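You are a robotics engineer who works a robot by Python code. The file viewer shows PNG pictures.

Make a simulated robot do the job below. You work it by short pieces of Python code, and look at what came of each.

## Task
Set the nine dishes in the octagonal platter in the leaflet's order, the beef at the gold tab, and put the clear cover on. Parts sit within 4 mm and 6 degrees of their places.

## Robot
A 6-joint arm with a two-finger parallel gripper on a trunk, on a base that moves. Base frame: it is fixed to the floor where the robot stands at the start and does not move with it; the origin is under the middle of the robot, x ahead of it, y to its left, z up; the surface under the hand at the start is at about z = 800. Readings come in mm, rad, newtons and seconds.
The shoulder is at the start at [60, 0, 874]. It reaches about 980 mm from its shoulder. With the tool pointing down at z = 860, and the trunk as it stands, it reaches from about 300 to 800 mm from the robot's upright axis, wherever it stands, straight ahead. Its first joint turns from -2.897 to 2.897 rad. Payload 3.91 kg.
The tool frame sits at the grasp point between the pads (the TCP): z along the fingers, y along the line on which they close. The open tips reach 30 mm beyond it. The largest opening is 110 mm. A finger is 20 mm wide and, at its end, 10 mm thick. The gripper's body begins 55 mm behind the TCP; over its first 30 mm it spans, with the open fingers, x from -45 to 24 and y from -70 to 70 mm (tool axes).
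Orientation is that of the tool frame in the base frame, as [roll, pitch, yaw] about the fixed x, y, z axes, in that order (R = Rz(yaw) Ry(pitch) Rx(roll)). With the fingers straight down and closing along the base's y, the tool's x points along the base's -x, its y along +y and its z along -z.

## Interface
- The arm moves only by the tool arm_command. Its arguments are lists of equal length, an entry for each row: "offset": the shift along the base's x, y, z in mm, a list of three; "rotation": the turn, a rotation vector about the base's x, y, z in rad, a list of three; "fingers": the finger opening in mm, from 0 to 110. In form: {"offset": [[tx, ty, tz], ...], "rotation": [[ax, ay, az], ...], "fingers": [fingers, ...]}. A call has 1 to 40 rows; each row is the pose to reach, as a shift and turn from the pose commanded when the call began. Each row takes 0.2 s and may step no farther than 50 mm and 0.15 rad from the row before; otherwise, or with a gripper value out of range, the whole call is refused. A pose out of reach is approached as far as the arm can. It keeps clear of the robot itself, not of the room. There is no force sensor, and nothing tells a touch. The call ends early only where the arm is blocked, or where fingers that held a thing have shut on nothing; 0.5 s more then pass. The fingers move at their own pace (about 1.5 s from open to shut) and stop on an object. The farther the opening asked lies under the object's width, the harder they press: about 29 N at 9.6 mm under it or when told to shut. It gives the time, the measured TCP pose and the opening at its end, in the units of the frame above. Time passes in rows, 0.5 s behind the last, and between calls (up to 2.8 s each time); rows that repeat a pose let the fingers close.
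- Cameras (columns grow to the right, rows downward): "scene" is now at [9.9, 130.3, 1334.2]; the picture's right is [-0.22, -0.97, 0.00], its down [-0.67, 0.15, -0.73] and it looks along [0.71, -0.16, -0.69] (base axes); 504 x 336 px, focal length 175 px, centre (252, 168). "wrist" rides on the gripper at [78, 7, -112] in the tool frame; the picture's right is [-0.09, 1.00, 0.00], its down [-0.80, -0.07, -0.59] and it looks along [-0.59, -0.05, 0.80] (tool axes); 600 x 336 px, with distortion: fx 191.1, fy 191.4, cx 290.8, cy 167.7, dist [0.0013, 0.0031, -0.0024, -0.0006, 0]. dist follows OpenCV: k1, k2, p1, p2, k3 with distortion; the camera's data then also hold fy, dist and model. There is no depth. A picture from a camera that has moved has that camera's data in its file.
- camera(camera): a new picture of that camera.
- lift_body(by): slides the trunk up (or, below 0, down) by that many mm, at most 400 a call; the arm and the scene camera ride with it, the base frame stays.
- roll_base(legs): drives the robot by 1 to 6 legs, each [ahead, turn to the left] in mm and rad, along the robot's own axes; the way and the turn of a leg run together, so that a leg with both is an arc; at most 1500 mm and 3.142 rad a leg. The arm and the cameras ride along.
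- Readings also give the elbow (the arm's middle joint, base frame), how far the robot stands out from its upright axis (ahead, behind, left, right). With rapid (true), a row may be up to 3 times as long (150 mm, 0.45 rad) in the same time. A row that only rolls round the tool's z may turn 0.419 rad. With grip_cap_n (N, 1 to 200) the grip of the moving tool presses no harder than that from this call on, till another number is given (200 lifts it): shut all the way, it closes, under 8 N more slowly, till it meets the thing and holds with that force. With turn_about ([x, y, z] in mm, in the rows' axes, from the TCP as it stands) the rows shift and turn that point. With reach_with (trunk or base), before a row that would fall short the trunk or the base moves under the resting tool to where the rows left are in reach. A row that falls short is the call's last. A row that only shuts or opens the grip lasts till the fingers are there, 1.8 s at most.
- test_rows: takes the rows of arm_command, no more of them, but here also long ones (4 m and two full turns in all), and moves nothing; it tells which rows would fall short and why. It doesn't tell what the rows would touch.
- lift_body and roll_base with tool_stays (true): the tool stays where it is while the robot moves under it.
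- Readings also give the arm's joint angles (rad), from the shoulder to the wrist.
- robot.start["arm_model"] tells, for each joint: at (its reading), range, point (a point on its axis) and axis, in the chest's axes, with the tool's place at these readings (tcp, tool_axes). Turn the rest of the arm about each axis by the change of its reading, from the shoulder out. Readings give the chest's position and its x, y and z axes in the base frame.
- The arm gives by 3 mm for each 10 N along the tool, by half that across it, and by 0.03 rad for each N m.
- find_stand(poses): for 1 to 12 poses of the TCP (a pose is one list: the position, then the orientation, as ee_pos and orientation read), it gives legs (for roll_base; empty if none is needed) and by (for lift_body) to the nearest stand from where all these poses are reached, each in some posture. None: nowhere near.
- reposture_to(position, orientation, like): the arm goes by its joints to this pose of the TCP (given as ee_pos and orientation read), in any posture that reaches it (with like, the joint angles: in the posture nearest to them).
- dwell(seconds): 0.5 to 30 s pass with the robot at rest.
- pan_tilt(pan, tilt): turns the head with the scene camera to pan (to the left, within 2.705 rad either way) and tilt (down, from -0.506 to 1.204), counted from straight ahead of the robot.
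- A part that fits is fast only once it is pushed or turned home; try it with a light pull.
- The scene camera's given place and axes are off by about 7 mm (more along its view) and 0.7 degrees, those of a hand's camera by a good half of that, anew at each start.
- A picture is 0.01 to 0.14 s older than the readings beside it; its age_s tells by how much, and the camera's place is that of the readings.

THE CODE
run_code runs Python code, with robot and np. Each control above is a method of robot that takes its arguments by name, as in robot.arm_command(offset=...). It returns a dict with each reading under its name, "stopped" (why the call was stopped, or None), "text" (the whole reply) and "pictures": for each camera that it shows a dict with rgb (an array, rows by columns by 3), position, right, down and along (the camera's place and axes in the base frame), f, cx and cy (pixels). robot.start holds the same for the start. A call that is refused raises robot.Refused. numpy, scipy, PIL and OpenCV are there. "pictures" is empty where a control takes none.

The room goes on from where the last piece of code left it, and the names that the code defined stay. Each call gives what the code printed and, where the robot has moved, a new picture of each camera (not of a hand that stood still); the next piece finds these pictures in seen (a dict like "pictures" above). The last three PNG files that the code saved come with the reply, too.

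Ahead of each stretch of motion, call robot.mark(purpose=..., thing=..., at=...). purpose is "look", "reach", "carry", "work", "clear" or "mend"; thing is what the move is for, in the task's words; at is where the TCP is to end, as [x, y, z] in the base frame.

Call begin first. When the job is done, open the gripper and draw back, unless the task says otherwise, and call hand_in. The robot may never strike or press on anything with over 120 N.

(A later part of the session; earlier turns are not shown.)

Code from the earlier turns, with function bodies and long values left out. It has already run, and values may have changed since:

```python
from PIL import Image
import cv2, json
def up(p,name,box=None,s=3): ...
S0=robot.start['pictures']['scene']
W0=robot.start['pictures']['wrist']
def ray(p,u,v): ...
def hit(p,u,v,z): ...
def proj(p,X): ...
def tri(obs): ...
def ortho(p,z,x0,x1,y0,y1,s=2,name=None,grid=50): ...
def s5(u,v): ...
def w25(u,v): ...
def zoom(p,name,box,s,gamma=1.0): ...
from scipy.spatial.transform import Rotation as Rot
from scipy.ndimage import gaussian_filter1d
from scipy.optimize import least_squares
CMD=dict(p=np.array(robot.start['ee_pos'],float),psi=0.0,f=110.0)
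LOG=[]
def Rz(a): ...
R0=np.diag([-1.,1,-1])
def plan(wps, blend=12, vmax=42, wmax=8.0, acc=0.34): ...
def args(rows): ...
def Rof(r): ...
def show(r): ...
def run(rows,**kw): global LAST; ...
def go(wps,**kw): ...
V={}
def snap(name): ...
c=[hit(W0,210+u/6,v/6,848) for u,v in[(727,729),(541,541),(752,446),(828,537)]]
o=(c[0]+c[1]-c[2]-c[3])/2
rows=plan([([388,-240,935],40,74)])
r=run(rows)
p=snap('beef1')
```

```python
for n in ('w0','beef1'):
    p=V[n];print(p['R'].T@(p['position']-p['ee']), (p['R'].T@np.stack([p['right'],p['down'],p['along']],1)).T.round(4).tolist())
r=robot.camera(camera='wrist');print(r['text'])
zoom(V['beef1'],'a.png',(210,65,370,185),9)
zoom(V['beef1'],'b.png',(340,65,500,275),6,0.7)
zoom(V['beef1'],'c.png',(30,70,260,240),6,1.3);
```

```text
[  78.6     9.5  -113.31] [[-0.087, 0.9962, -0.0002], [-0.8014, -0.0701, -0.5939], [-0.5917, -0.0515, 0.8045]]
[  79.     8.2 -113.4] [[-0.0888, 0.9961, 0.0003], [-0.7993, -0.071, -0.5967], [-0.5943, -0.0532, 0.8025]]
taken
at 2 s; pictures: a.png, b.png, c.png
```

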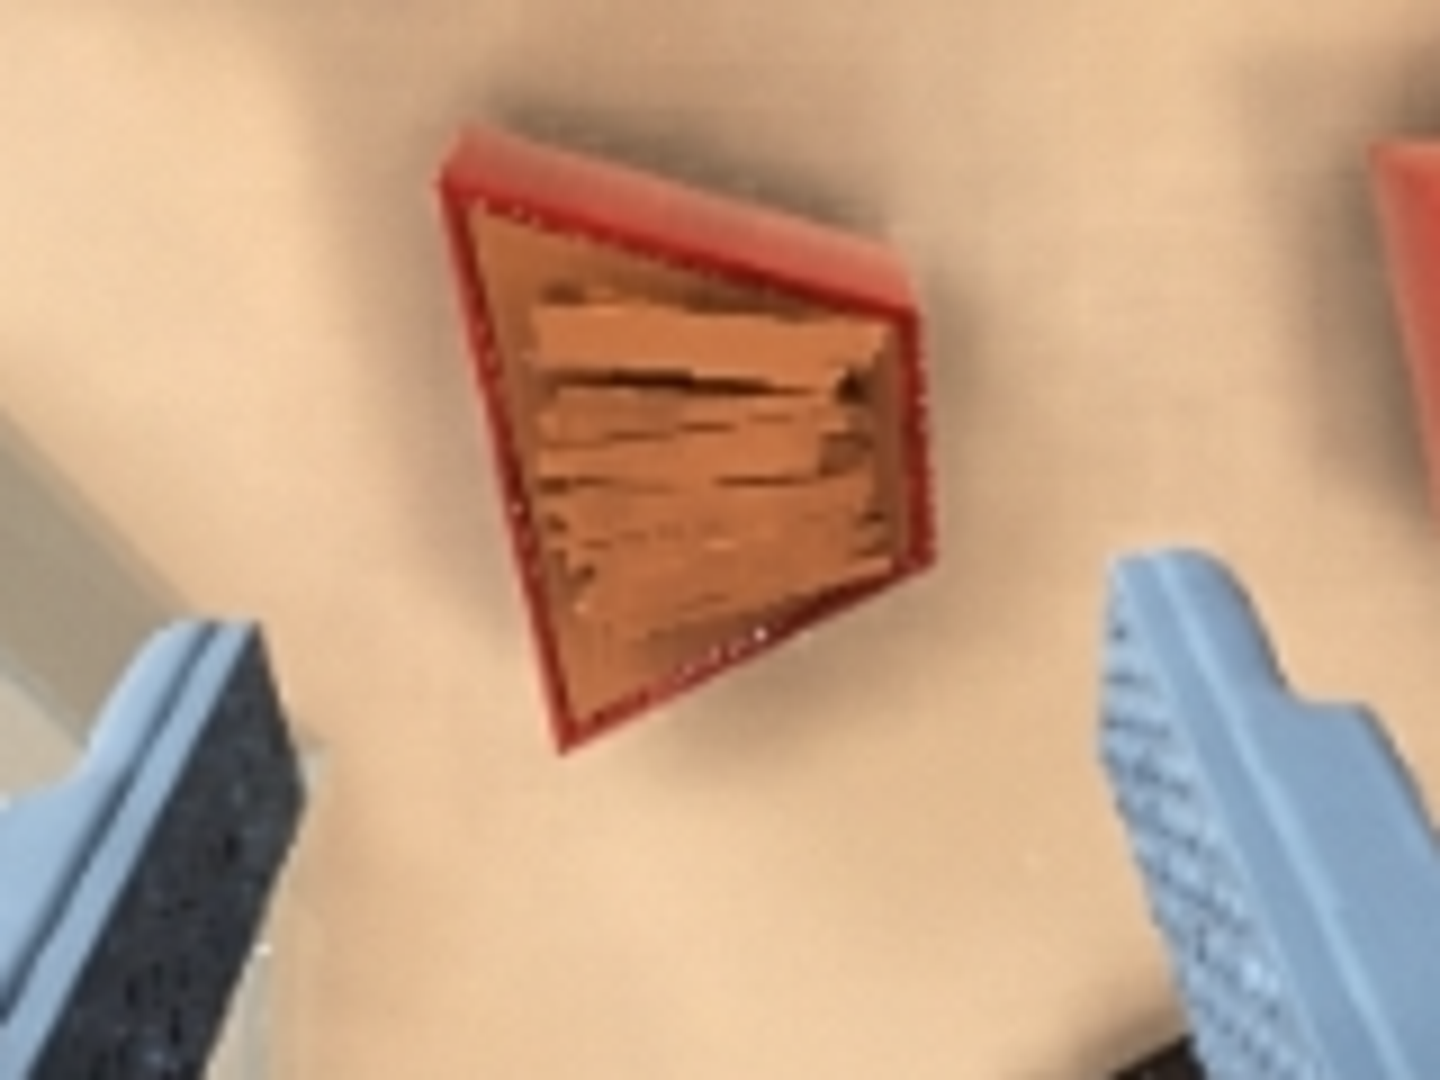

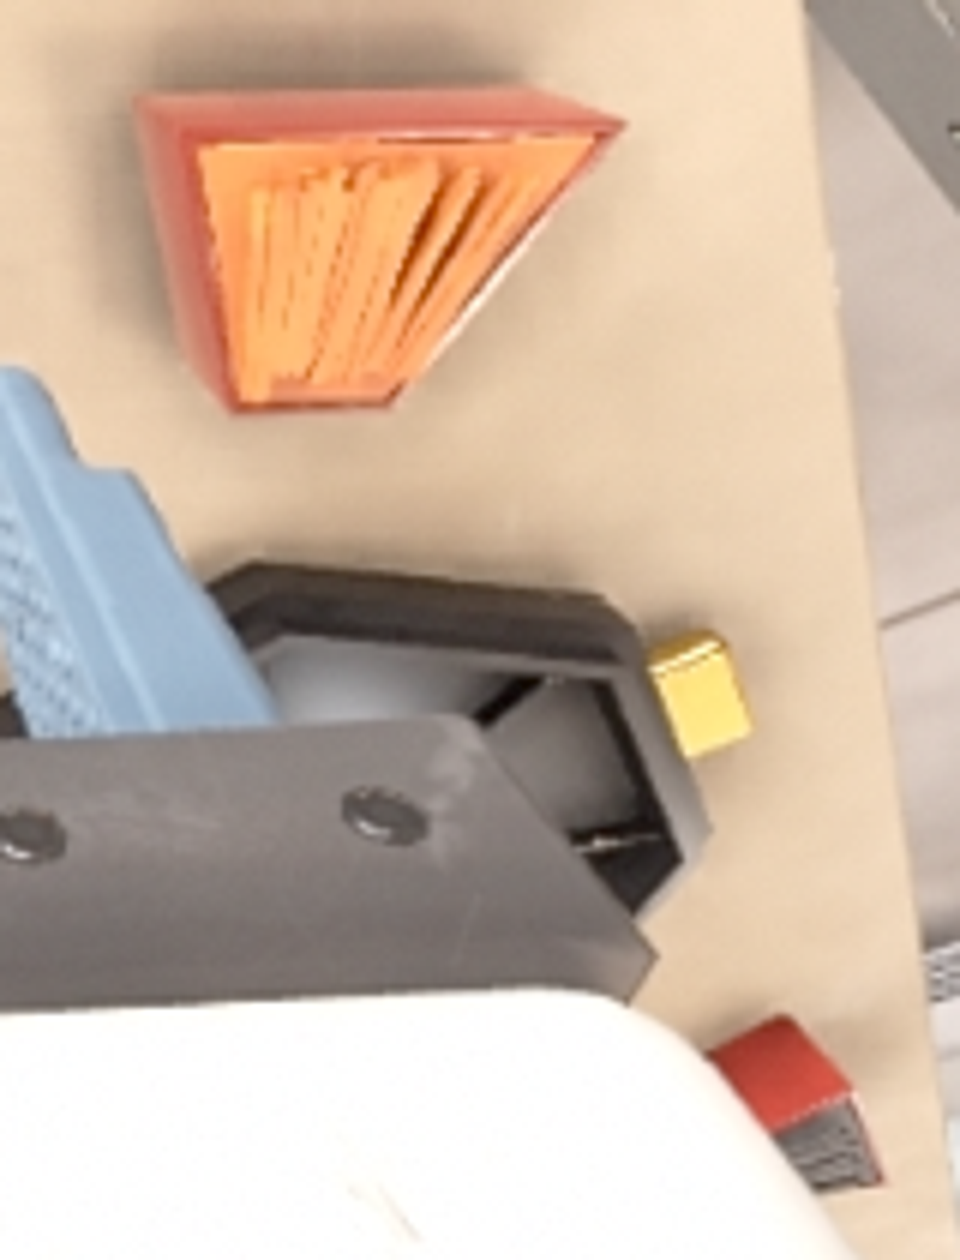

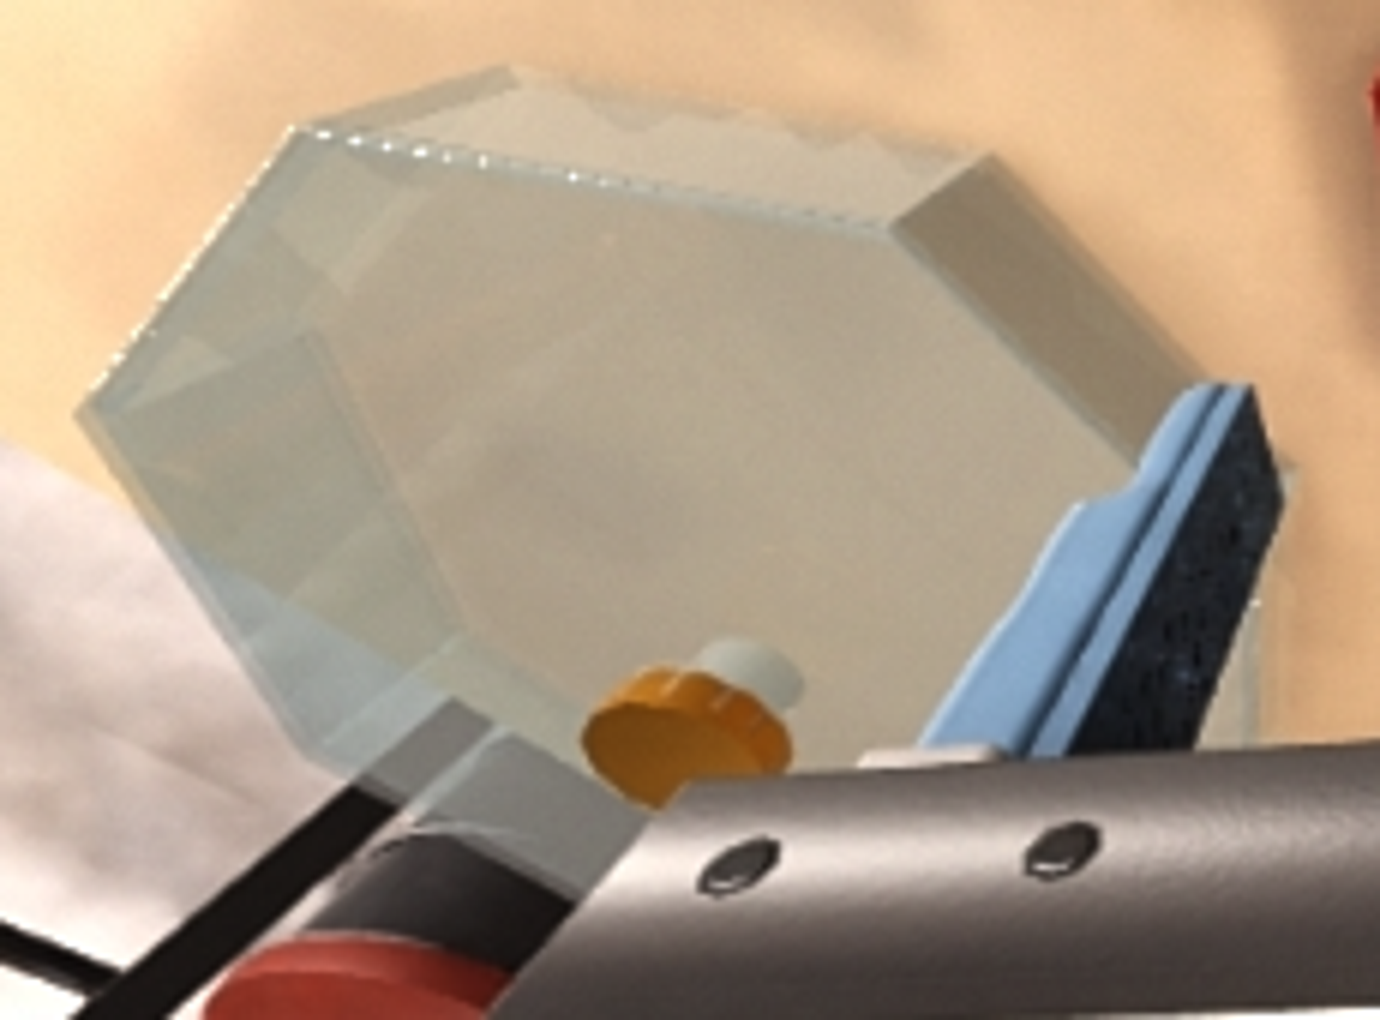

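```python
MP=np.array([78.4,7.5,-112.4]); MR=Rot.from_matrix(np.array([[-0.087,0.9962,-0.0002],[-0.8014,-0.0701,-0.5939],[-0.5917,-0.0515,0.8045]]).T).as_matrix()
P=dict(wm=np.zeros(6),sm=np.zeros(6),zt=np.array([818.]),dish=np.array([52.,37.8,16,30]),
 beef=np.array([388,-237,-49.]),orange=np.array([313,-142,213.]),purple=np.array([348,-368,20.]),yellow=np.array([520,173,-7.]),green=np.array([525,372,234.]),black=np.array([420,248,166.]),white=np.array([610,313,180.]),
 plat=np.array([447,12,165.4]),pfl=np.array([113.,8]),prim=np.array([107.,101,22]),pdiv=np.array([42.,10]),cov=np.array([550,-330,20.]),covd=np.array([113.,60]),tab=np.array([131.,20,9]),fing=np.array([0.,9.,30.]))
def Rc(p): return Rot.from_matrix(np.stack([p['right'],p['down'],p['along']],1)).as_matrix()
def tool(n):
    p=V[n];R=Rc(p)@MR.T; return p['position']-R@MP,R
def cam(n,P_=None):
    P_=P_ or P
    p=V[n]; m=P_['sm'] if n.startswith('s_') else P_['wm']
    m=m+P_.get('v_'+n,0)
    if 'Rc' not in p: p['Rc']=Rc(p)
    R=p['Rc']; R2=R@cv2.Rodrigues(np.radians(m[3:]))[0]
    q=dict(p); q.update(position=p['position']+R@m[:3],right=R2[:,0],down=R2[:,1],along=R2[:,2]); return q
def place(loc,pose,z):
    a=np.radians(pose[2]);c,s=np.cos(a),np.sin(a);loc=np.asarray(loc,float)
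    return np.stack([pose[0]+c*loc[:,0]-s*loc[:,1],pose[1]+s*loc[:,0]+c*loc[:,1],np.full(len(loc),z)],1)
def octa(ap):
    a=np.radians(22.5+45*np.arange(8));return np.stack([np.cos(a),np.sin(a)],1)*ap/np.cos(np.pi/8)
def trap(d): return [(d[0]/2,-d[1]),(d[0]/2,d[1]),(-d[0]/2,d[2]),(-d[0]/2,-d[2])]
def verts(k,P_,n=None):
    zt=P_['zt'][0]; o,l=k.split('.')
    if o=='plat':
        ap,h={'fb':(P_['pfl'][0],0),'ft':P_['pfl'],'ro':(P_['prim'][0],P_['prim'][2]),'ri':P_['prim'][1:],'di':P_['pdiv'],'do':(P_['prim'][1],P_['pdiv'][1])}[l]
        return place(octa(ap),P_['plat'],zt+h)
    if o=='tab': t=P_['tab'];return place([(t[0],t[1]),(t[0],-t[1])],P_['plat'],zt+t[2])
    if o=='cov': return place(octa(P_['covd'][0]),P_['cov'],zt+(P_['covd'][1] if l=='t' else 0))
    if o=='fing':
        t,R=tool(n);g=V[n]['gap']/2+P_['fing'][0];w=P_['fing'][1];z=P_['fing'][2]
        return t+np.array([(w,g,z),(-w,g,z),(w,-g,z),(-w,-g,z)])@R.T
    return place(trap(P_['dish']),P_[o],zt+(P_['dish'][3] if l=='t' else 0))
OBS=[]
def add(n,box,s,k,pts,sig=0.4):
    uv=proj(cam(n),verts(k,P,n))
    for x,y in pts:
        q=np.array([box[0]+x/s,box[1]+y/s]);d=np.linalg.norm(uv-q,axis=1);i=int(d.argmin())
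        if d[i]>7: print('far',n,k,(x,y),d[i].round(1))
        OBS.append((n,k,i,q,sig))
b=(210,0)
add('w0',b,6,'beef.t',[(727,729),(541,541),(752,446),(828,537)]);add('w0',b,6,'beef.b',[(730,427)],.7)
add('w0',b,6,'purple.t',[(66,360),(181,292),(366,474),(120,603)]);add('w0',b,6,'orange.t',[(1133,343),(1268,237),(940,209)]);add('w0',b,6,'orange.b',[(908,207)],.6)
b=(385,10)
add('w0',b,6,'yellow.t',[(1093,735),(1020,885),(783,885)]);add('w0',b,6,'yellow.b',[(704,840),(885,699),(995,699)])
add('w0',b,6,'white.b',[(1010,1029),(1052,928)]);add('w0',b,6,'white.t',[(1105,1080),(1146,970)],.6)
add('w0',b,6,'plat.ri',[(675,193),(971,266),(120,688),(178,878)]);add('w0',b,6,'plat.ro',[(677,163),(995,247),(953,548),(683,812),(378,938)],.6)
add('w0',b,6,'plat.ft',[(1000,213),(662,125),(138,892)],.6);add('w0',b,6,'plat.fb',[(622,128),(222,358),(48,678)],.6)
add('w0',b,6,'plat.di',[(546,452),(650,474),(657,583),(562,700),(430,752),(336,733),(316,648),(394,526)],.5)
add('w0',b,6,'plat.do',[(893,545),(648,790),(380,902)],.8)
add('w0',b,6,'tab.t',[(815,52),(955,92)],.8)
b=(210,65)
add('beef1',b,9,'beef.t',[(438,180),(920,312),(938,568),(561,757)],.3);add('beef1',b,9,'beef.b',[(468,122),(903,246)],.6)
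add('beef1',b,9,'fing.t',[(260,622),(307,795),(1115,556),(1098,752)],.7)
add('w0',(0,0),2.5,'fing.t',[(543,339),(560,385),(891,313),(885,364)],1)
b=(340,65)
add('beef1',b,6,'orange.t',[(630,121),(392,409),(230,415)]);add('beef1',b,6,'orange.b',[(133,95),(530,87)],.6)
add('beef1',b,6,'plat.fb',[(250,560),(598,593)],.5);add('beef1',b,6,'plat.ri',[(610,680),(683,860)],.6);add('beef1',b,6,'plat.ft',[(713,828)],.8)
add('beef1',b,6,'tab.t',[(724,643),(754,736)],.8)
add('beef1',(0,0),2.5,'purple.t',[(331,5),(567,85)],.6)
b=(30,70)
add('beef1',b,6,'cov.t',[(295,125),(74,413),(305,755),(890,226)],.7);add('beef1',b,6,'cov.b',[(510,63),(992,153),(1300,466)],.7)
b=(100,75)
add('s_w0',b,5,'beef.t',[(1087,485),(1184,524)],.5);add('s_w0',b,5,'beef.b',[(1120,579),(1082,561)],.5)
add('s_w0',b,5,'orange.t',[(1112,615),(1035,596)],.5);add('s_w0',b,5,'orange.b',[(1052,710),(998,648)],.5)
add('s_w0',b,5,'yellow.t',[(517,478),(614,470)],.5);add('s_w0',b,5,'yellow.b',[(547,545),(587,543)],.5)
add('s_w0',b,5,'black.t',[(396,641),(510,644),(452,580),(498,581)],.5);add('s_w0',b,5,'black.b',[(405,662),(514,667)],.5)
add('s_w0',b,5,'green.t',[(244,536),(278,503),(350,505),(279,571)],.5);add('s_w0',b,5,'green.b',[(289,594),(360,526)],.5)
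add('s_w0',b,5,'white.t',[(335,472),(431,456),(411,418),(370,424)],.5);add('s_w0',b,5,'white.b',[(346,495),(439,480)],.5)
add('s_w0',b,5,'cov.t',[(1060,290),(1143,293),(1268,398),(1003,322)],.8);add('s_w0',b,5,'cov.b',[(1196,479),(1076,472),(1000,415)],.8)
b=(215,150)
add('s_w0',b,14,'plat.di',[(430,412),(520,368),(665,370),(750,432),(748,538),(652,603),(522,595),(425,523)],.6)
add('s_w0',b,14,'plat.fb',[(388,824),(762,838),(1005,632),(170,598)],.6);add('s_w0',b,14,'plat.ro',[(462,188),(755,198),(978,352)],.6)
PRI=dict(wm=(np.zeros(6),np.array([2.5,2.5,3.5,.3,.3,.3])),sm=(np.zeros(6),np.array([4,4,7,.5,.5,.5])),fing=(np.array([0,9,30.]),np.array([.7,1.5,1])))
EDG=[]
def resid(P_,keys,obs,edg):
    cs={};vs={};out=[]
    def gv(n,k):
        if n not in cs: cs[n]=cam(n,P_)
        if (n,k) not in vs: vs[n,k]=verts(k,P_,n)
        return cs[n],vs[n,k]
    pv={}
    for n,k,i,q,s in obs:
        if (n,k) not in pv: c,v=gv(n,k);pv[n,k]=proj(c,v)
        out.append((pv[n,k][i]-q)/s)
    for n,(k1,i),(k2,j),xy,s in edg:
        c,v1=gv(n,k1);_,v2=gv(n,k2);N=np.cross(v1[i]-c['position'],v2[j]-c['position'])
        l=np.array([N@c['right'],N@c['down'],N@c['along']]);l/=np.hypot(l[0],l[1])
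        out.append((xy@l[:2]+l[2])*c['f']/s)
    for k in keys:
        if k in PRI: out.append((P_[k]-PRI[k][0])/PRI[k][1])
        elif k.startswith('v_'): out.append(P_[k]/np.array([.3,.3,.3,.06,.06,.06]))
        else: out.append((P_[k]-P[k])/50)
    return np.concatenate(out)
def solve(keys=None,views=None,quiet=False,objs=None):
    keys=keys or list(P)
    obs=[o for o in OBS if (views is None or o[0] in views) and (objs is None or o[1].split('.')[0] in objs)];edg=[e for e in EDG if (views is None or e[0] in views) and (objs is None or e[1][0].split('.')[0] in objs)]
    ix=np.cumsum([0]+[len(P[k]) for k in keys])
    def un(x):
        Q=dict(P);Q.update({k:x[ix[i]:ix[i+1]] for i,k in enumerate(keys)});return Q
    r=least_squares(lambda x:resid(un(x),keys,obs,edg),np.concatenate([P[k] for k in keys]),loss='soft_l1',f_scale=1.5,diff_step=None,max_nfev=30,x_scale='jac')
    sd=np.sqrt(np.diag(np.linalg.inv(r.jac.T@r.jac)));P.update(un(r.x))
    print('rms',np.sqrt(np.mean(r.fun**2)).round(2),len(r.fun))
    if not quiet:
        for i,k in enumerate(keys):
            if not k.startswith('v_'): print(k,P[k],'+-',sd[ix[i]:ix[i+1]])
P['v_w0']=np.zeros(6);P['v_beef1']=np.zeros(6)
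solve()
for n,k,i,q,s in OBS:
    e=proj(cam(n),verts(k,P,n))[i]-q
    if np.abs(e).max()>1.1: print(n,k,i,e)
print(tool('w0'),tool('beef1'))
```

```text
far w0 plat.ro (995, 247) 7.4
far w0 plat.ro (953, 548) 7.2
far beef1 orange.t (630, 121) 7.1
far beef1 cov.t (295, 125) 15.7
far beef1 cov.t (74, 413) 29.3
far beef1 cov.t (305, 755) 23.3
far beef1 cov.t (890, 226) 9.8
far beef1 cov.b (510, 63) 12.2
far beef1 cov.b (992, 153) 14.4
far beef1 cov.b (1300, 466) 11.8
rms 0.73 347
wm [ 2.71  1.33  3.01  0.15  0.03 -0.42] +- [0.53 0.74 1.57 0.13 0.16 0.18]
sm [-4.5   0.55 -2.27 -0.29 -0.42  0.35] +- [3.46 3.06 3.23 0.25 0.26 0.18]
zt [806.61] +- [2.33]
dish [54.18 38.7  16.55 28.46] +- [0.37 0.28 0.18 0.48]
beef [ 392.97 -233.19  -47.43] +- [0.79 0.53 0.32]
orange [ 315.83 -135.83  216.24] +- [0.73 1.03 0.36]
purple [ 349.51 -369.9    19.92] +- [0.86 0.68 0.39]
yellow [523.82 185.17  -5.03] +- [2.08 2.93 0.55]
green [539.43 396.3  235.01] +- [3.3  4.4  1.48]
black [425.55 261.27 164.24] +- [2.34 3.4  1.19]
white [622.96 329.25 180.77] +- [2.96 4.   0.81]
plat [449.98  18.82 163.64] +- [1.39 1.89 0.26]
pfl [112.1   12.46] +- [0.72 0.91]
prim [105.38 100.53  20.62] +- [0.72 0.65 0.64]
pdiv [43.74 10.7 ] +- [0.4  0.71]
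cov [ 563.81 -329.76   25.36] +- [2.02 0.97 0.29]
covd [109.4   45.61] +- [0.95 0.94]
tab [130.65  19.62   7.25] +- [0.94 0.84 0.96]
fing [ 0.65  9.34 29.95] +- [0.43 0.29 0.96]
w0 white.t 2 [-1.36  0.17]
w0 plat.ro 4 [ 1.93 -0.74]
s_w0 orange.t 2 [-1.4  -0.34]
s_w0 cov.t 6 [2.42 0.65]
s_w0 cov.b 2 [1.24 0.49]
s_w0 cov.b 1 [0.14 1.17]
s_w0 plat.di 4 [ 1.2  -1.01]
(array([ 373.39, -296.7 , 1049.3 ]), array([[-1.,  0., -0.],
       [ 0.,  1., -0.],
       [ 0., -0., -1.]])) (array([ 387.72, -239.4 ,  935.87]), array([[-0.77, -0.64, -0.  ],
       [-0.64,  0.77,  0.  ],
       [-0.  ,  0.  , -1.  ]]))
at 2 s; pictures: none, as the robot has not moved
```

```python
from scipy.ndimage import map_coordinates, binary_dilation
from scipy.spatial import ConvexHull
def gmask(n):
    p=V[n];a=np.asarray(p['rgb']).astype(int);m=np.zeros(a.shape[:2],np.uint8)
    if n.startswith('s_'): return m>0
    cv2.fillPoly(m,[np.array([(30,336),(108,238),(126,210),(140,194),(420,181),(432,180),(447,200),(458,228),(525,336)])],1)
    t,R=tool(n);c=cam(n);g=p['gap']/2
    for sg in(1,-1):
        pts=[(x,sg*(g+y),z) for x in(-10,10) for y,z in((0,30),(10,30),(16,8),(0,-55),(22,-55))]
        uv=proj(c,t+np.array(pts)@R.T);cv2.fillConvexPoly(m,cv2.convexHull(uv.round().astype(np.int32)),1)
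    return binary_dilation(m>0,iterations=3)
def norm_xy(p,uv):
    K=np.array([[p['f'],0,p['cx']],[0,p.get('fy',p['f']),p['cy']],[0,0,1]])
    return cv2.undistortPoints(np.array(uv,float).reshape(-1,1,2),K,np.array(p.get('dist',np.zeros(5)),float))[:,0]
def edge(n,A,B,cen,test,mask,rng=2.0,sig=0.35,w=(0.2,0.6,0.2),sign=1):
    c=cam(n);a=np.asarray(V[n]['rgb']).astype(float)
    X1=verts(A[0],P,n)[A[1]];X2=verts(B[0],P,n)[B[1]];u1,u2=proj(c,X1),proj(c,X2);L=np.linalg.norm(u2-u1)
    if L<5 or L>900: return
    d=(u2-u1)/L;nr=np.array([-d[1],d[0]])
    if nr@((u1+u2)/2-cen)<0: nr=-nr
    ss=np.arange(-rng-2.5,rng+2.51,0.1);got=[]
    for t in np.arange(1.5,L-1.49,1.0):
        u=u1+d*t
        if not(4<u[0]<a.shape[1]-4 and 4<u[1]<a.shape[0]-4) or mask[int(u[1]),int(u[0])]: continue
        q=u+ss[:,None]*nr-0.5
        pr=np.stack([map_coordinates(a[...,k],[q[:,1],q[:,0]],order=1,mode='nearest') for k in range(3)],1)
        g=gaussian_filter1d(pr@np.array(w),5,order=1);g=np.abs(g) if sign==0 else g*sign
        i=25+int(g[25:-25].argmax())
        if i<=25 or i>=len(ss)-26 or g[i]<0.5: continue
        if test(pr[i-10],pr[i+20]): got.append(u+ss[i]*nr)
    if len(got)<3: return
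    got=np.array(got);t=(got-u1)@d;o=(got-u1)@nr;keep=np.abs(o-np.median(o))<1.2
    for _ in range(3):
        if keep.sum()<3: return
        f=np.polyfit(t[keep],o[keep],1);keep=np.abs(o-np.polyval(f,t))<0.45
    if keep.sum()<3: return
    xy=norm_xy(V[n],got[keep]);m=len(xy)
    xy=np.array([x.mean(0) for x in np.array_split(xy,min(3,max(1,m//4)))])
    EDG.append((n,A,B,xy,np.hypot(sig*0.5,sig/np.sqrt(m/len(xy)))))
def istable(c): return c[0]>70 and c[0]>c[1]>c[2] and c[1]/c[0]>0.72 and c[2]/c[0]>0.5 and c[2]/c[0]<0.9
def isred(c): return c[0]>1.45*c[1] and c[0]>1.4*c[2] and abs(c[1]-c[2])<0.22*c[0]
def silh(n,ks,test,rng=2.0,sig=.35,**kw):
    o=ks[0].split('.')[0];EDG[:]=[e for e in EDG if not(e[0]==n and e[1][0] in ks)]
    c=cam(n);ids=[(k,i) for k in ks for i in range(len(verts(k,P,n)))];X=np.concatenate([verts(k,P,n) for k in ks])
    if ((X-c['position'])@c['along']).min()<20: return
    uv=proj(c,X)
    if np.abs(uv).max()>1500: return
    h=ConvexHull(uv).vertices;m=gmask(n)
    for i,j in zip(h,np.roll(h,-1)): edge(n,ids[i],ids[j],uv.mean(0),test,m,rng,sig,**kw)
def dish_edges(n,o,rng=2.0): silh(n,[o+'.t',o+'.b'],lambda i,out:isred(i) and istable(out),rng)
def plat_edges(n,rng=2.0): silh(n,['plat.fb','plat.ft','plat.ro'],lambda i,out:i.max()<0.7*out[0] and i.max()-i.min()<35 and istable(out),rng)
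def overlay(n,ks,name,box=None,s=3,gamma=1,pts=True,extra=()):
    p=V[n];box=box or (0,0,p['rgb'].shape[1],p['rgb'].shape[0]);im=zoom(p,None,box,s,gamma);c=cam(n)
    for X in [verts(k,P,n) for k in ks]+list(extra):
        if ((X-c['position'])@c['along']).min()<20: continue
        uv=(proj(c,X)-box[:2])*s-0.5;cv2.polylines(im,[(uv*16).round().astype(np.int32)],True,(0,255,255),1,cv2.LINE_AA,4)
    if pts:
      for e in EDG:
        if e[0]==n:
            for x,y in e[3]:
                uv=(proj(c,c['position']+x*c['right']+y*c['down']+c['along'])-box[:2])*s;cv2.circle(im,tuple(uv.round().astype(int).tolist()),2,(0,0,255),-1)
    Image.fromarray(im).save(name)
for it in range(2):
    for o in('beef','orange','purple','yellow','white'): dish_edges('w0',o)
    for o in('beef','orange','purple','black'): dish_edges('beef1',o)
    for o in('beef','orange','yellow','white','black','green'): dish_edges('s_w0',o,1.5)
    for n in('w0','beef1','s_w0'): plat_edges(n)
    if it==0: OBS[:]=[(n,k,i,q,s*(1 if k[:3] in('fin','cov','tab') else 1.5)) for n,k,i,q,s in OBS]
    solve(quiet=it==0)
PK=['plat.fb','plat.ft','plat.ro','plat.ri','plat.di']
overlay('w0',PK+[o+l for o in('beef','orange','purple','yellow','white') for l in('.t','.b')],'a.png',(200,0,600,200),4,.7)
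overlay('beef1',PK+['cov.t','cov.b']+[o+l for o in('beef','orange','purple','black') for l in('.t','.b')],'b.png',(30,0,500,270),3.4,.8)
```

```text
rms 0.91 513
rms 0.89 514
wm [ 2.36  1.67  3.95  0.28  0.11 -0.23] +- [0.48 0.73 1.41 0.1  0.15 0.17]
sm [-3.1   3.44 -4.46 -0.06 -0.65  0.46] +- [2.72 2.7  2.61 0.2  0.22 0.15]
zt [804.56] +- [2.06]
dish [54.68 38.5  16.27 28.75] +- [0.27 0.22 0.16 0.46]
beef [ 393.63 -232.63  -47.43] +- [0.7  0.44 0.29]
orange [ 316.31 -134.42  216.45] +- [0.66 0.81 0.32]
purple [ 350.19 -370.8    19.96] +- [0.77 0.57 0.27]
yellow [525.38 187.03  -4.57] +- [1.82 2.43 0.57]
green [541.25 400.59 234.68] +- [2.67 3.57 1.43]
black [427.22 264.17 165.24] +- [1.9  2.72 0.84]
white [626.52 332.32 179.64] +- [2.49 3.34 0.65]
plat [451.02  20.39 163.5 ] +- [1.21 1.52 0.23]
pfl [112.58  14.28] +- [0.54 0.63]
prim [106.13 100.9   21.88] +- [0.65 0.59 0.52]
pdiv [43.96 11.45] +- [0.48 0.65]
cov [ 564.33 -329.87   25.26] +- [1.83 0.89 0.28]
covd [109.61  45.53] +- [0.87 0.94]
tab [131.15  19.74   8.27] +- [0.82 0.86 0.88]
fing [ 0.39  9.25 29.86] +- [0.39 0.29 0.97]
at 2 s; pictures: a.png, b.png
```

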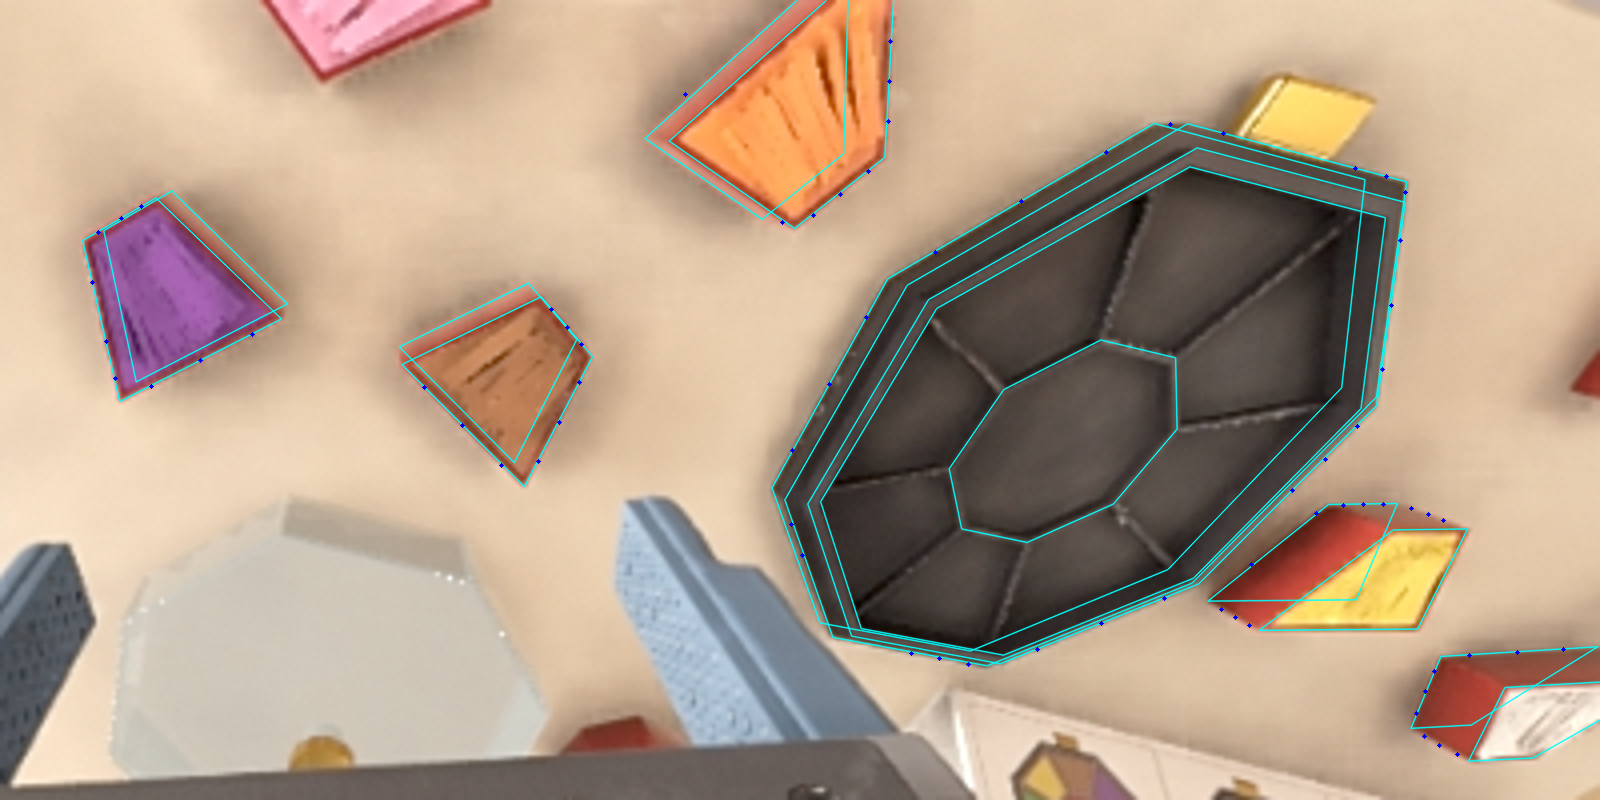

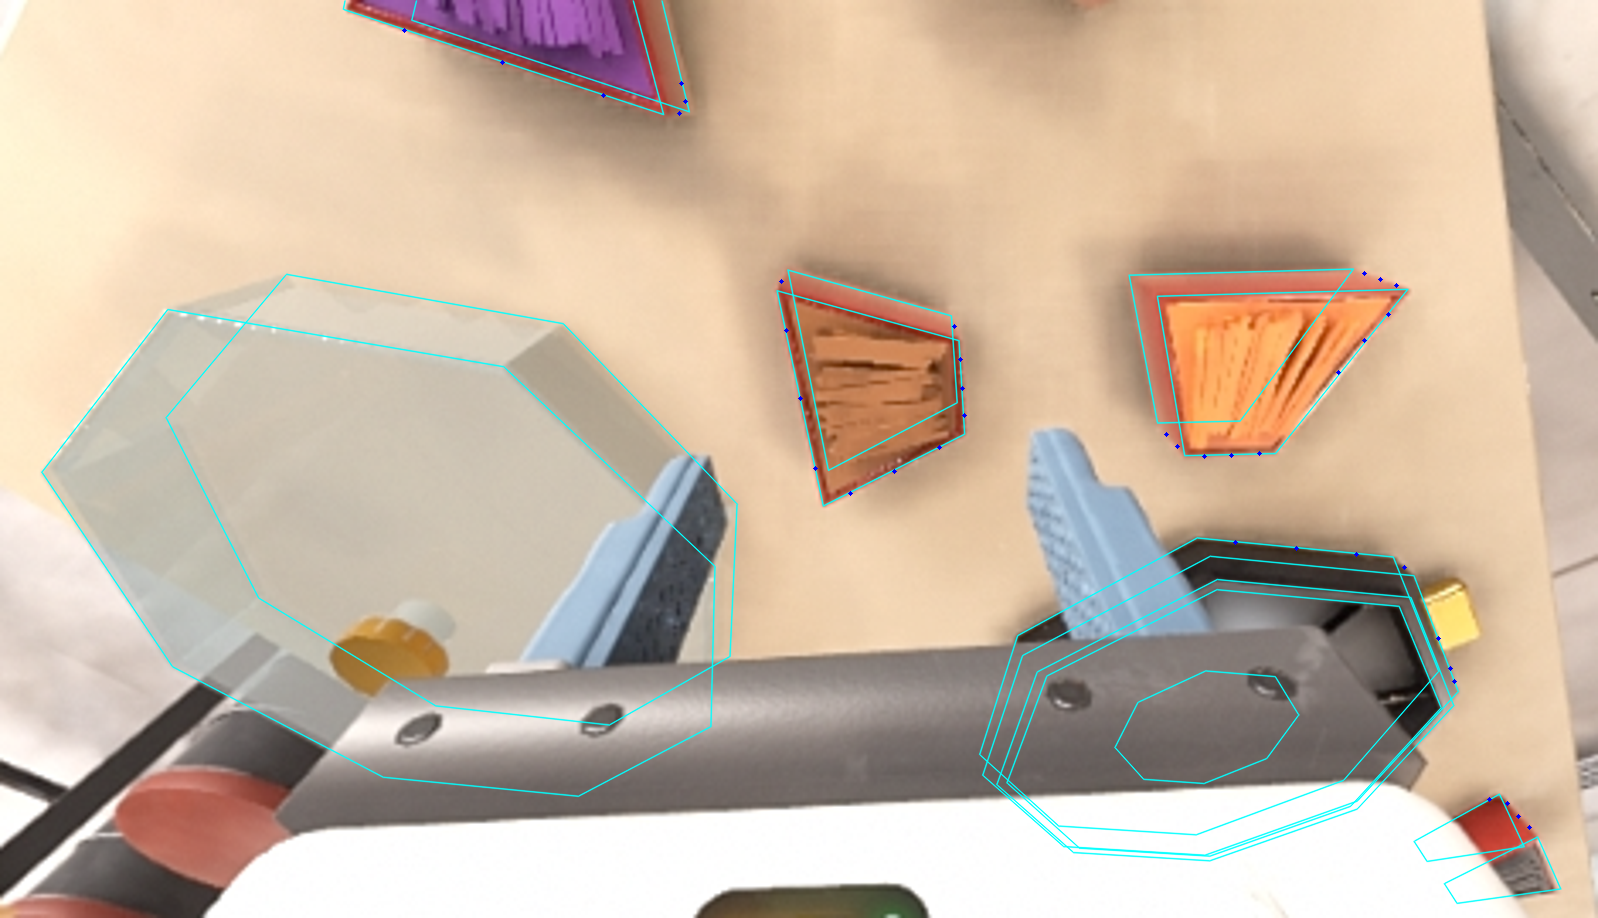

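```python
robot.mark(purpose='reach',thing='beef dish',at=[393.6,-232.7,853])
go([([393.7,-233,890],42.5,70),([393.7,-233,853],42.5,70,25)])
def newview(n): snap(n);P['v_'+n]=np.zeros(6)
newview('beef2')
overlay('beef2',['beef.t','beef.b','orange.t','orange.b','cov.t','cov.b','fing.t'],'a.png',(0,0,600,220),2.7)
zoom(V['beef2'],'b.png',(210,65,370,205),8);print(tool('beef2')[0])
```

```text
t 3.6 ee [394.0, -232.7, 853.0] err [0.3 0.3 0. ] roterr [ 0.04 -0.35 -0.18] gap 71.5 stop None 
  q [0.609, 0.15, 0.0, 2.107, 0.005, 0.883, -1.351] chest [-0.1, -0.1, 873.4] base [3.3, -0.5, -0.005]
[ 394.74 -232.97  854.43]
at 4 s; pictures: scene, wrist, a.png, b.png
```

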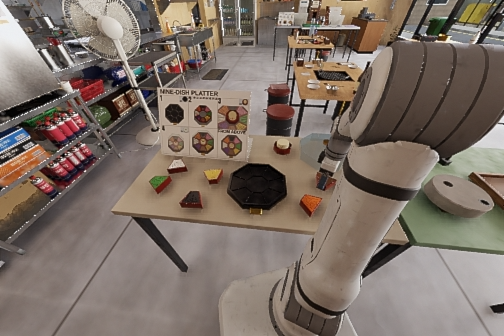

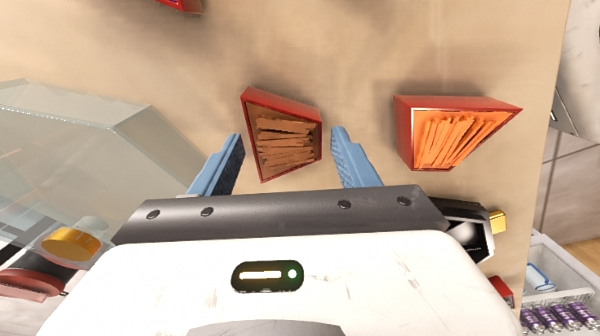

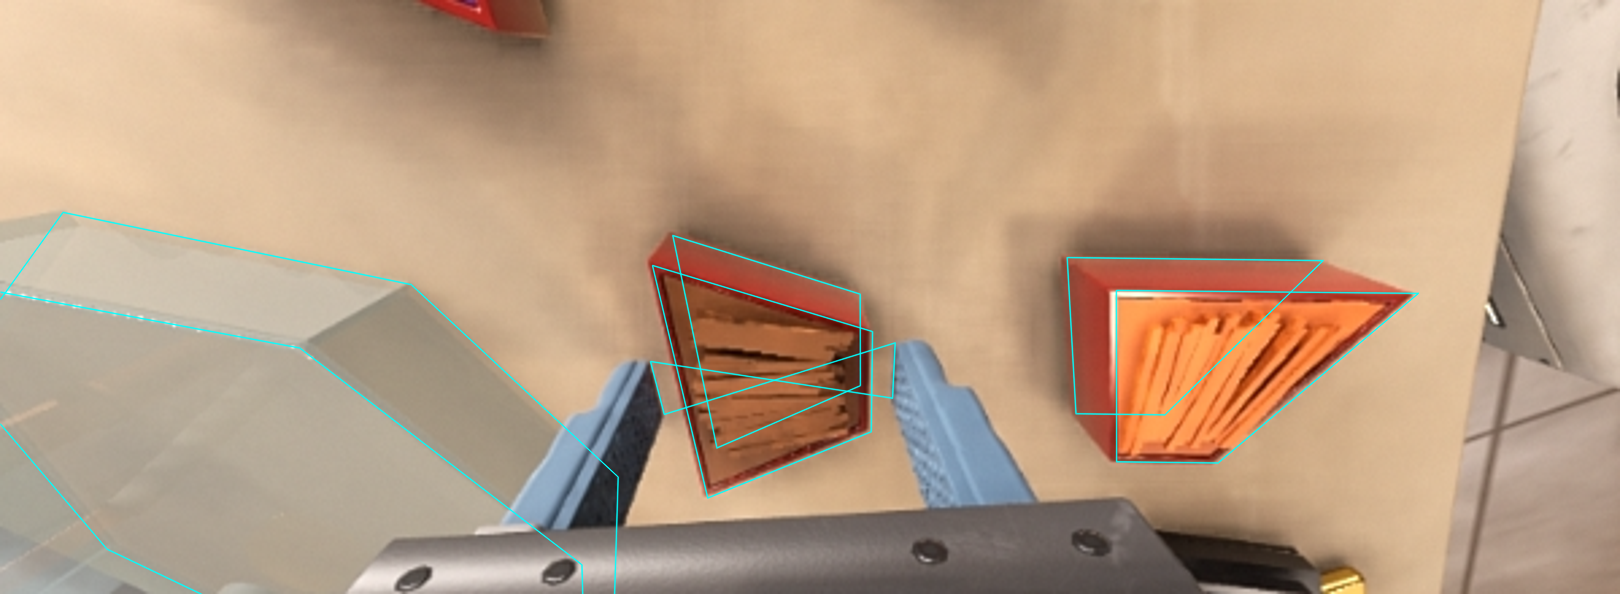

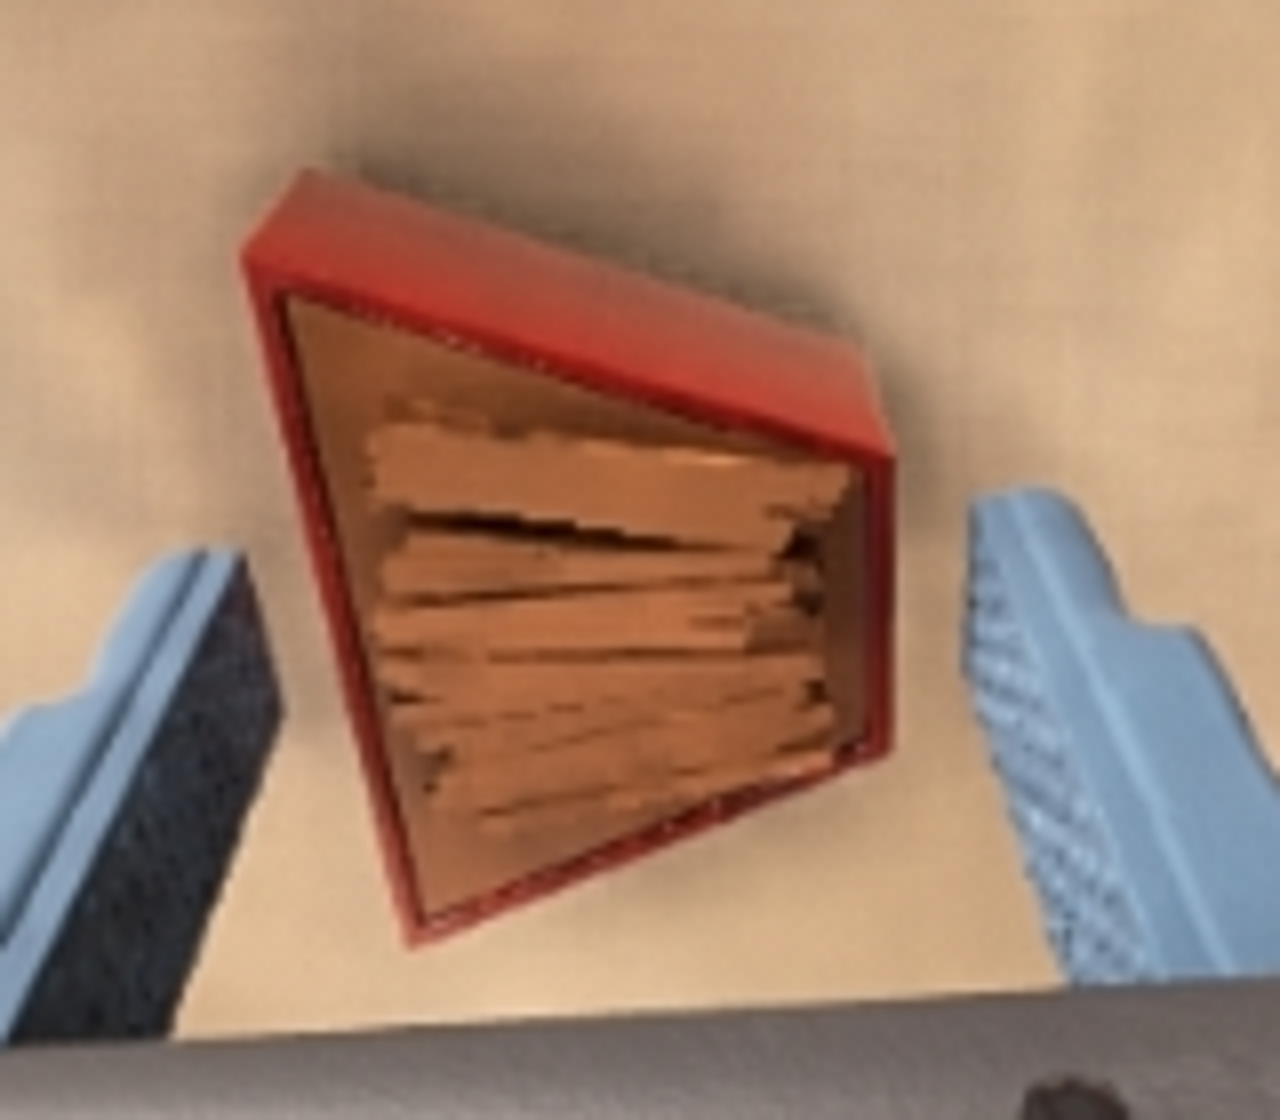

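```python
old=V['beef2'];snap('beef2');print(old['position'],V['beef2']['position'],old['along'],V['beef2']['along'],seen['wrist']['position'])
def shift(a,b,box):
    f=lambda p:cv2.cvtColor(np.asarray(p['rgb']).astype(np.uint8),cv2.COLOR_RGB2GRAY)[box[1]:box[3],box[0]:box[2]].astype(np.float32)
    M=np.eye(2,3,dtype=np.float32);cv2.findTransformECC(f(a),f(b),M,cv2.MOTION_TRANSLATION);return M[:,2]
print(shift(old,V['beef2'],(385,85,530,180)))
b=(210,65)
add('beef2',b,8,'beef.t',[(239,256),(897,458),(893,755),(410,950)],.45);add('beef2',b,8,'beef.b',[(301,167),(863,344)],.7)
add('beef2',b,8,'fing.t',[(245,551),(285,708),(973,497),(961,670)],.7)
for it in range(2):
    for o in('beef','orange','purple'): dish_edges('beef2',o,2.5)
    plat_edges('beef2',2.5);solve(quiet=it==0)
overlay('beef2',PK+['cov.t','cov.b']+[o+l for o in('beef','orange','purple','black') for l in('.t','.b')],'a.png',(130,0,530,300),4,.8)
```

```text
[ 331.1 -280.4  966.4] [ 331.1 -280.4  966.4] [ 0.48  0.36 -0.8 ] [ 0.48  0.36 -0.8 ] [ 331.1 -280.4  966.4]
[-0.01  0.  ]
rms 0.91 577
rms 0.93 580
wm [ 2.53  0.97  4.48  0.11  0.07 -0.35] +- [0.41 0.68 1.34 0.08 0.13 0.16]
sm [-4.82  2.   -5.25 -0.22 -0.56  0.42] +- [2.64 2.5  2.07 0.19 0.22 0.15]
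zt [802.95] +- [1.57]
dish [54.7  38.72 16.29 29.7 ] +- [0.17 0.14 0.11 0.29]
beef [ 393.89 -233.09  -47.38] +- [0.55 0.36 0.23]
orange [ 316.99 -135.08  216.58] +- [0.57 0.58 0.24]
purple [ 350.89 -371.26   19.84] +- [0.71 0.45 0.25]
yellow [525.93 187.27  -4.63] +- [1.59 1.7  0.52]
green [541.89 402.02 234.66] +- [2.46 2.54 1.44]
black [427.68 265.22 165.45] +- [1.77 1.92 0.86]
white [627.17 333.07 179.61] +- [2.16 2.42 0.64]
plat [452.15  21.01 163.56] +- [1.04 1.04 0.23]
pfl [113.22  13.5 ] +- [0.38 0.58]
prim [107.09 101.44  20.64] +- [0.53 0.48 0.43]
pdiv [44.13 10.97] +- [0.46 0.64]
cov [ 566.15 -330.35   25.25] +- [1.41 0.83 0.27]
covd [110.2  46. ] +- [0.72 0.9 ]
tab [131.76  19.78   7.68] +- [0.69 0.91 0.91]
fing [ 0.26  9.35 29.82] +- [0.34 0.23 0.96]
at 4 s; pictures: a.png
```

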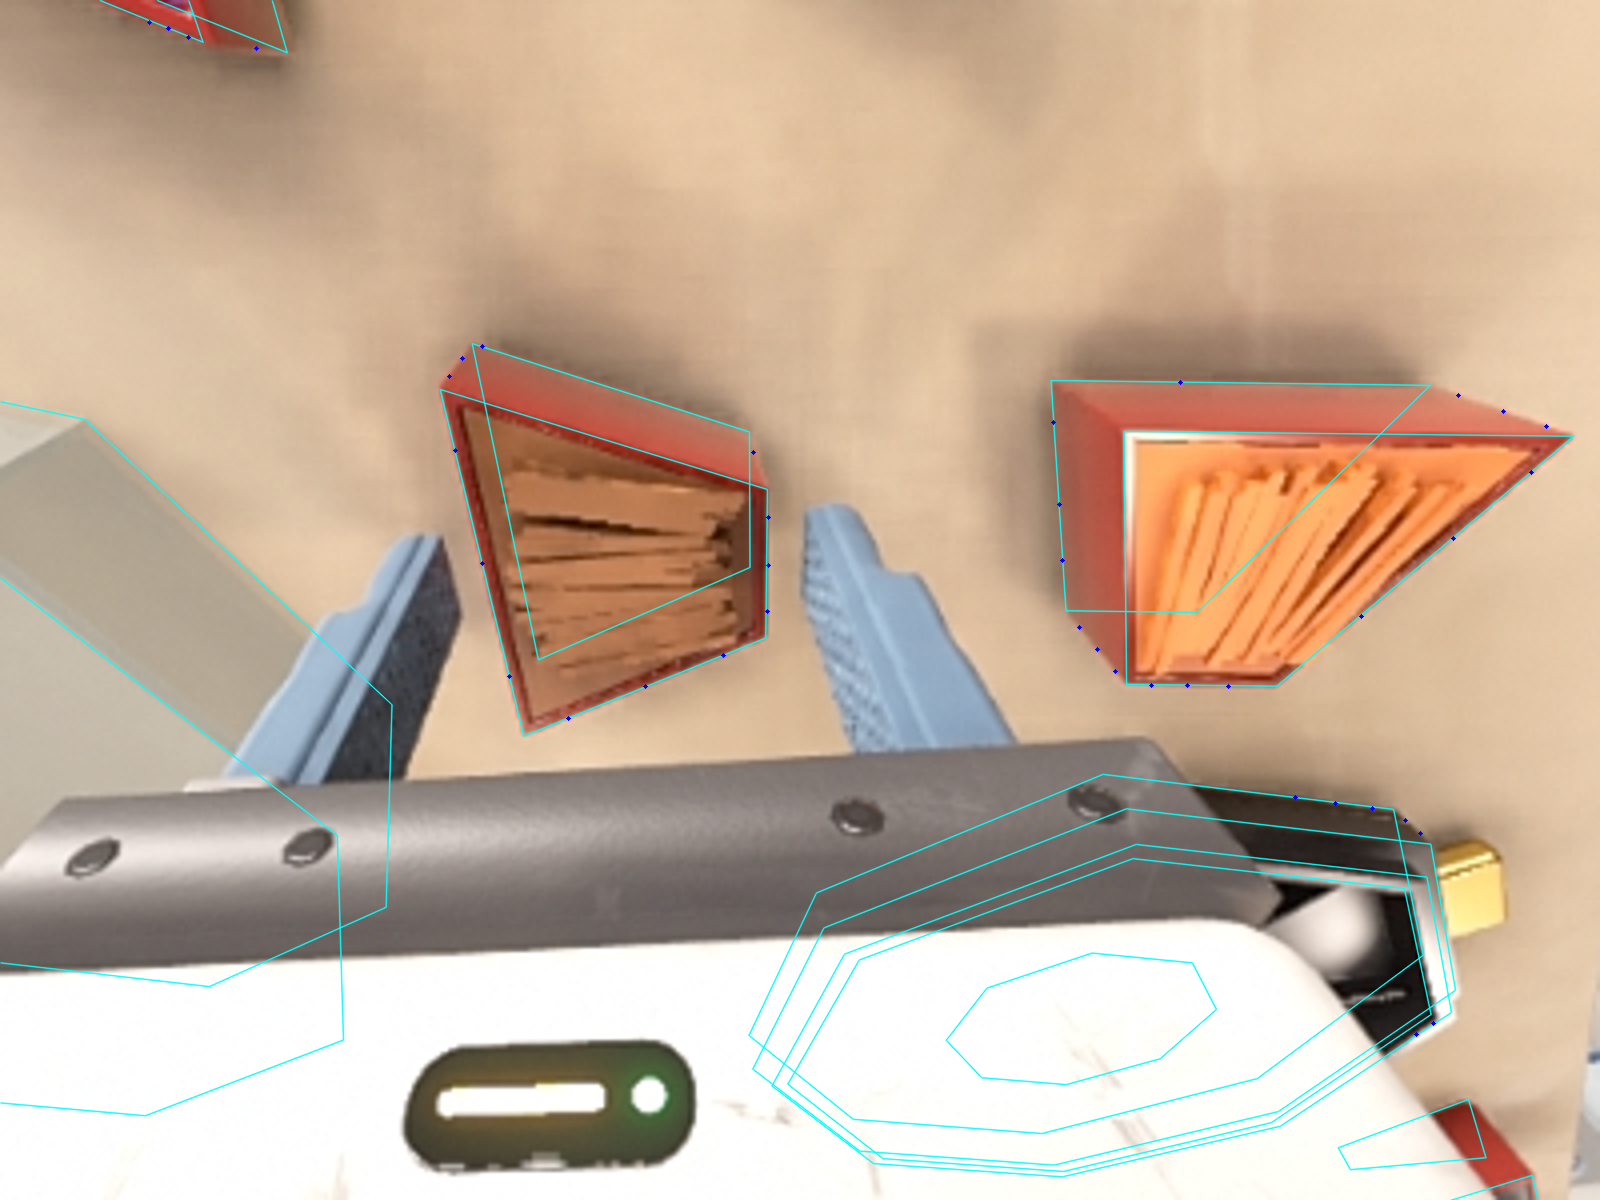

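```python
EDG[:]=[e for e in EDG if not(e[0]=='beef2' and e[1][0].startswith('plat') and e[1][0]!='plat.fb')]
solve()
c=cam('w0')
for (u,v),k in [((886,350),-1),((878,500),-1),((760,668),-2),((520,828),-3)]:
    d=ray(c,385+u/6,10+v/6);a=np.radians(P['plat'][2]+45*k);nn=np.array([np.cos(a),np.sin(a),0])
    t=(P['prim'][1]-(c['position']-np.r_[P['plat'][:2],0])@nn)/(d@nn);print((c['position']+t*d)[2]-P['zt'][0])
a=np.asarray(W0['rgb']).astype(float)[20:175,390:560];Image.fromarray(np.clip((a-10)*3.2,0,255).astype(np.uint8)).resize((170*7,155*7),Image.BICUBIC).save('a.png')
```

```text
rms 0.91 578
wm [ 2.62  1.27  5.05  0.22  0.05 -0.32] +- [0.42 0.68 1.35 0.08 0.13 0.16]
sm [-4.27  2.97 -4.37 -0.15 -0.6   0.45] +- [2.58 2.57 2.08 0.2  0.21 0.14]
zt [802.36] +- [1.58]
dish [54.75 38.75 16.3  29.65] +- [0.17 0.14 0.11 0.29]
beef [ 394.11 -232.95  -47.42] +- [0.54 0.36 0.23]
orange [ 317.24 -134.85  216.47] +- [0.57 0.57 0.24]
purple [ 351.02 -371.26   19.84] +- [0.7  0.44 0.25]
yellow [526.42 187.47  -4.72] +- [1.56 1.67 0.52]
green [542.48 401.91 234.7 ] +- [2.42 2.51 1.44]
black [428.09 264.98 165.44] +- [1.74 1.89 0.86]
white [627.75 333.17 179.56] +- [2.12 2.38 0.64]
plat [452.12  20.8  163.52] +- [1.02 1.03 0.22]
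pfl [112.86  14.29] +- [0.39 0.59]
prim [106.32 101.14  21.9 ] +- [0.53 0.47 0.5 ]
pdiv [44.06 11.49] +- [0.45 0.64]
cov [ 566.36 -330.35   25.23] +- [1.4  0.83 0.26]
covd [110.23  46.  ] +- [0.72 0.89]
tab [131.48  19.75   8.18] +- [0.68 0.86 0.88]
fing [ 0.13  9.3  29.78] +- [0.34 0.23 0.97]
4.371156586696543
6.031636433027643
8.60660169531593
3.5349203015779267
at 4 s; pictures: a.png
```

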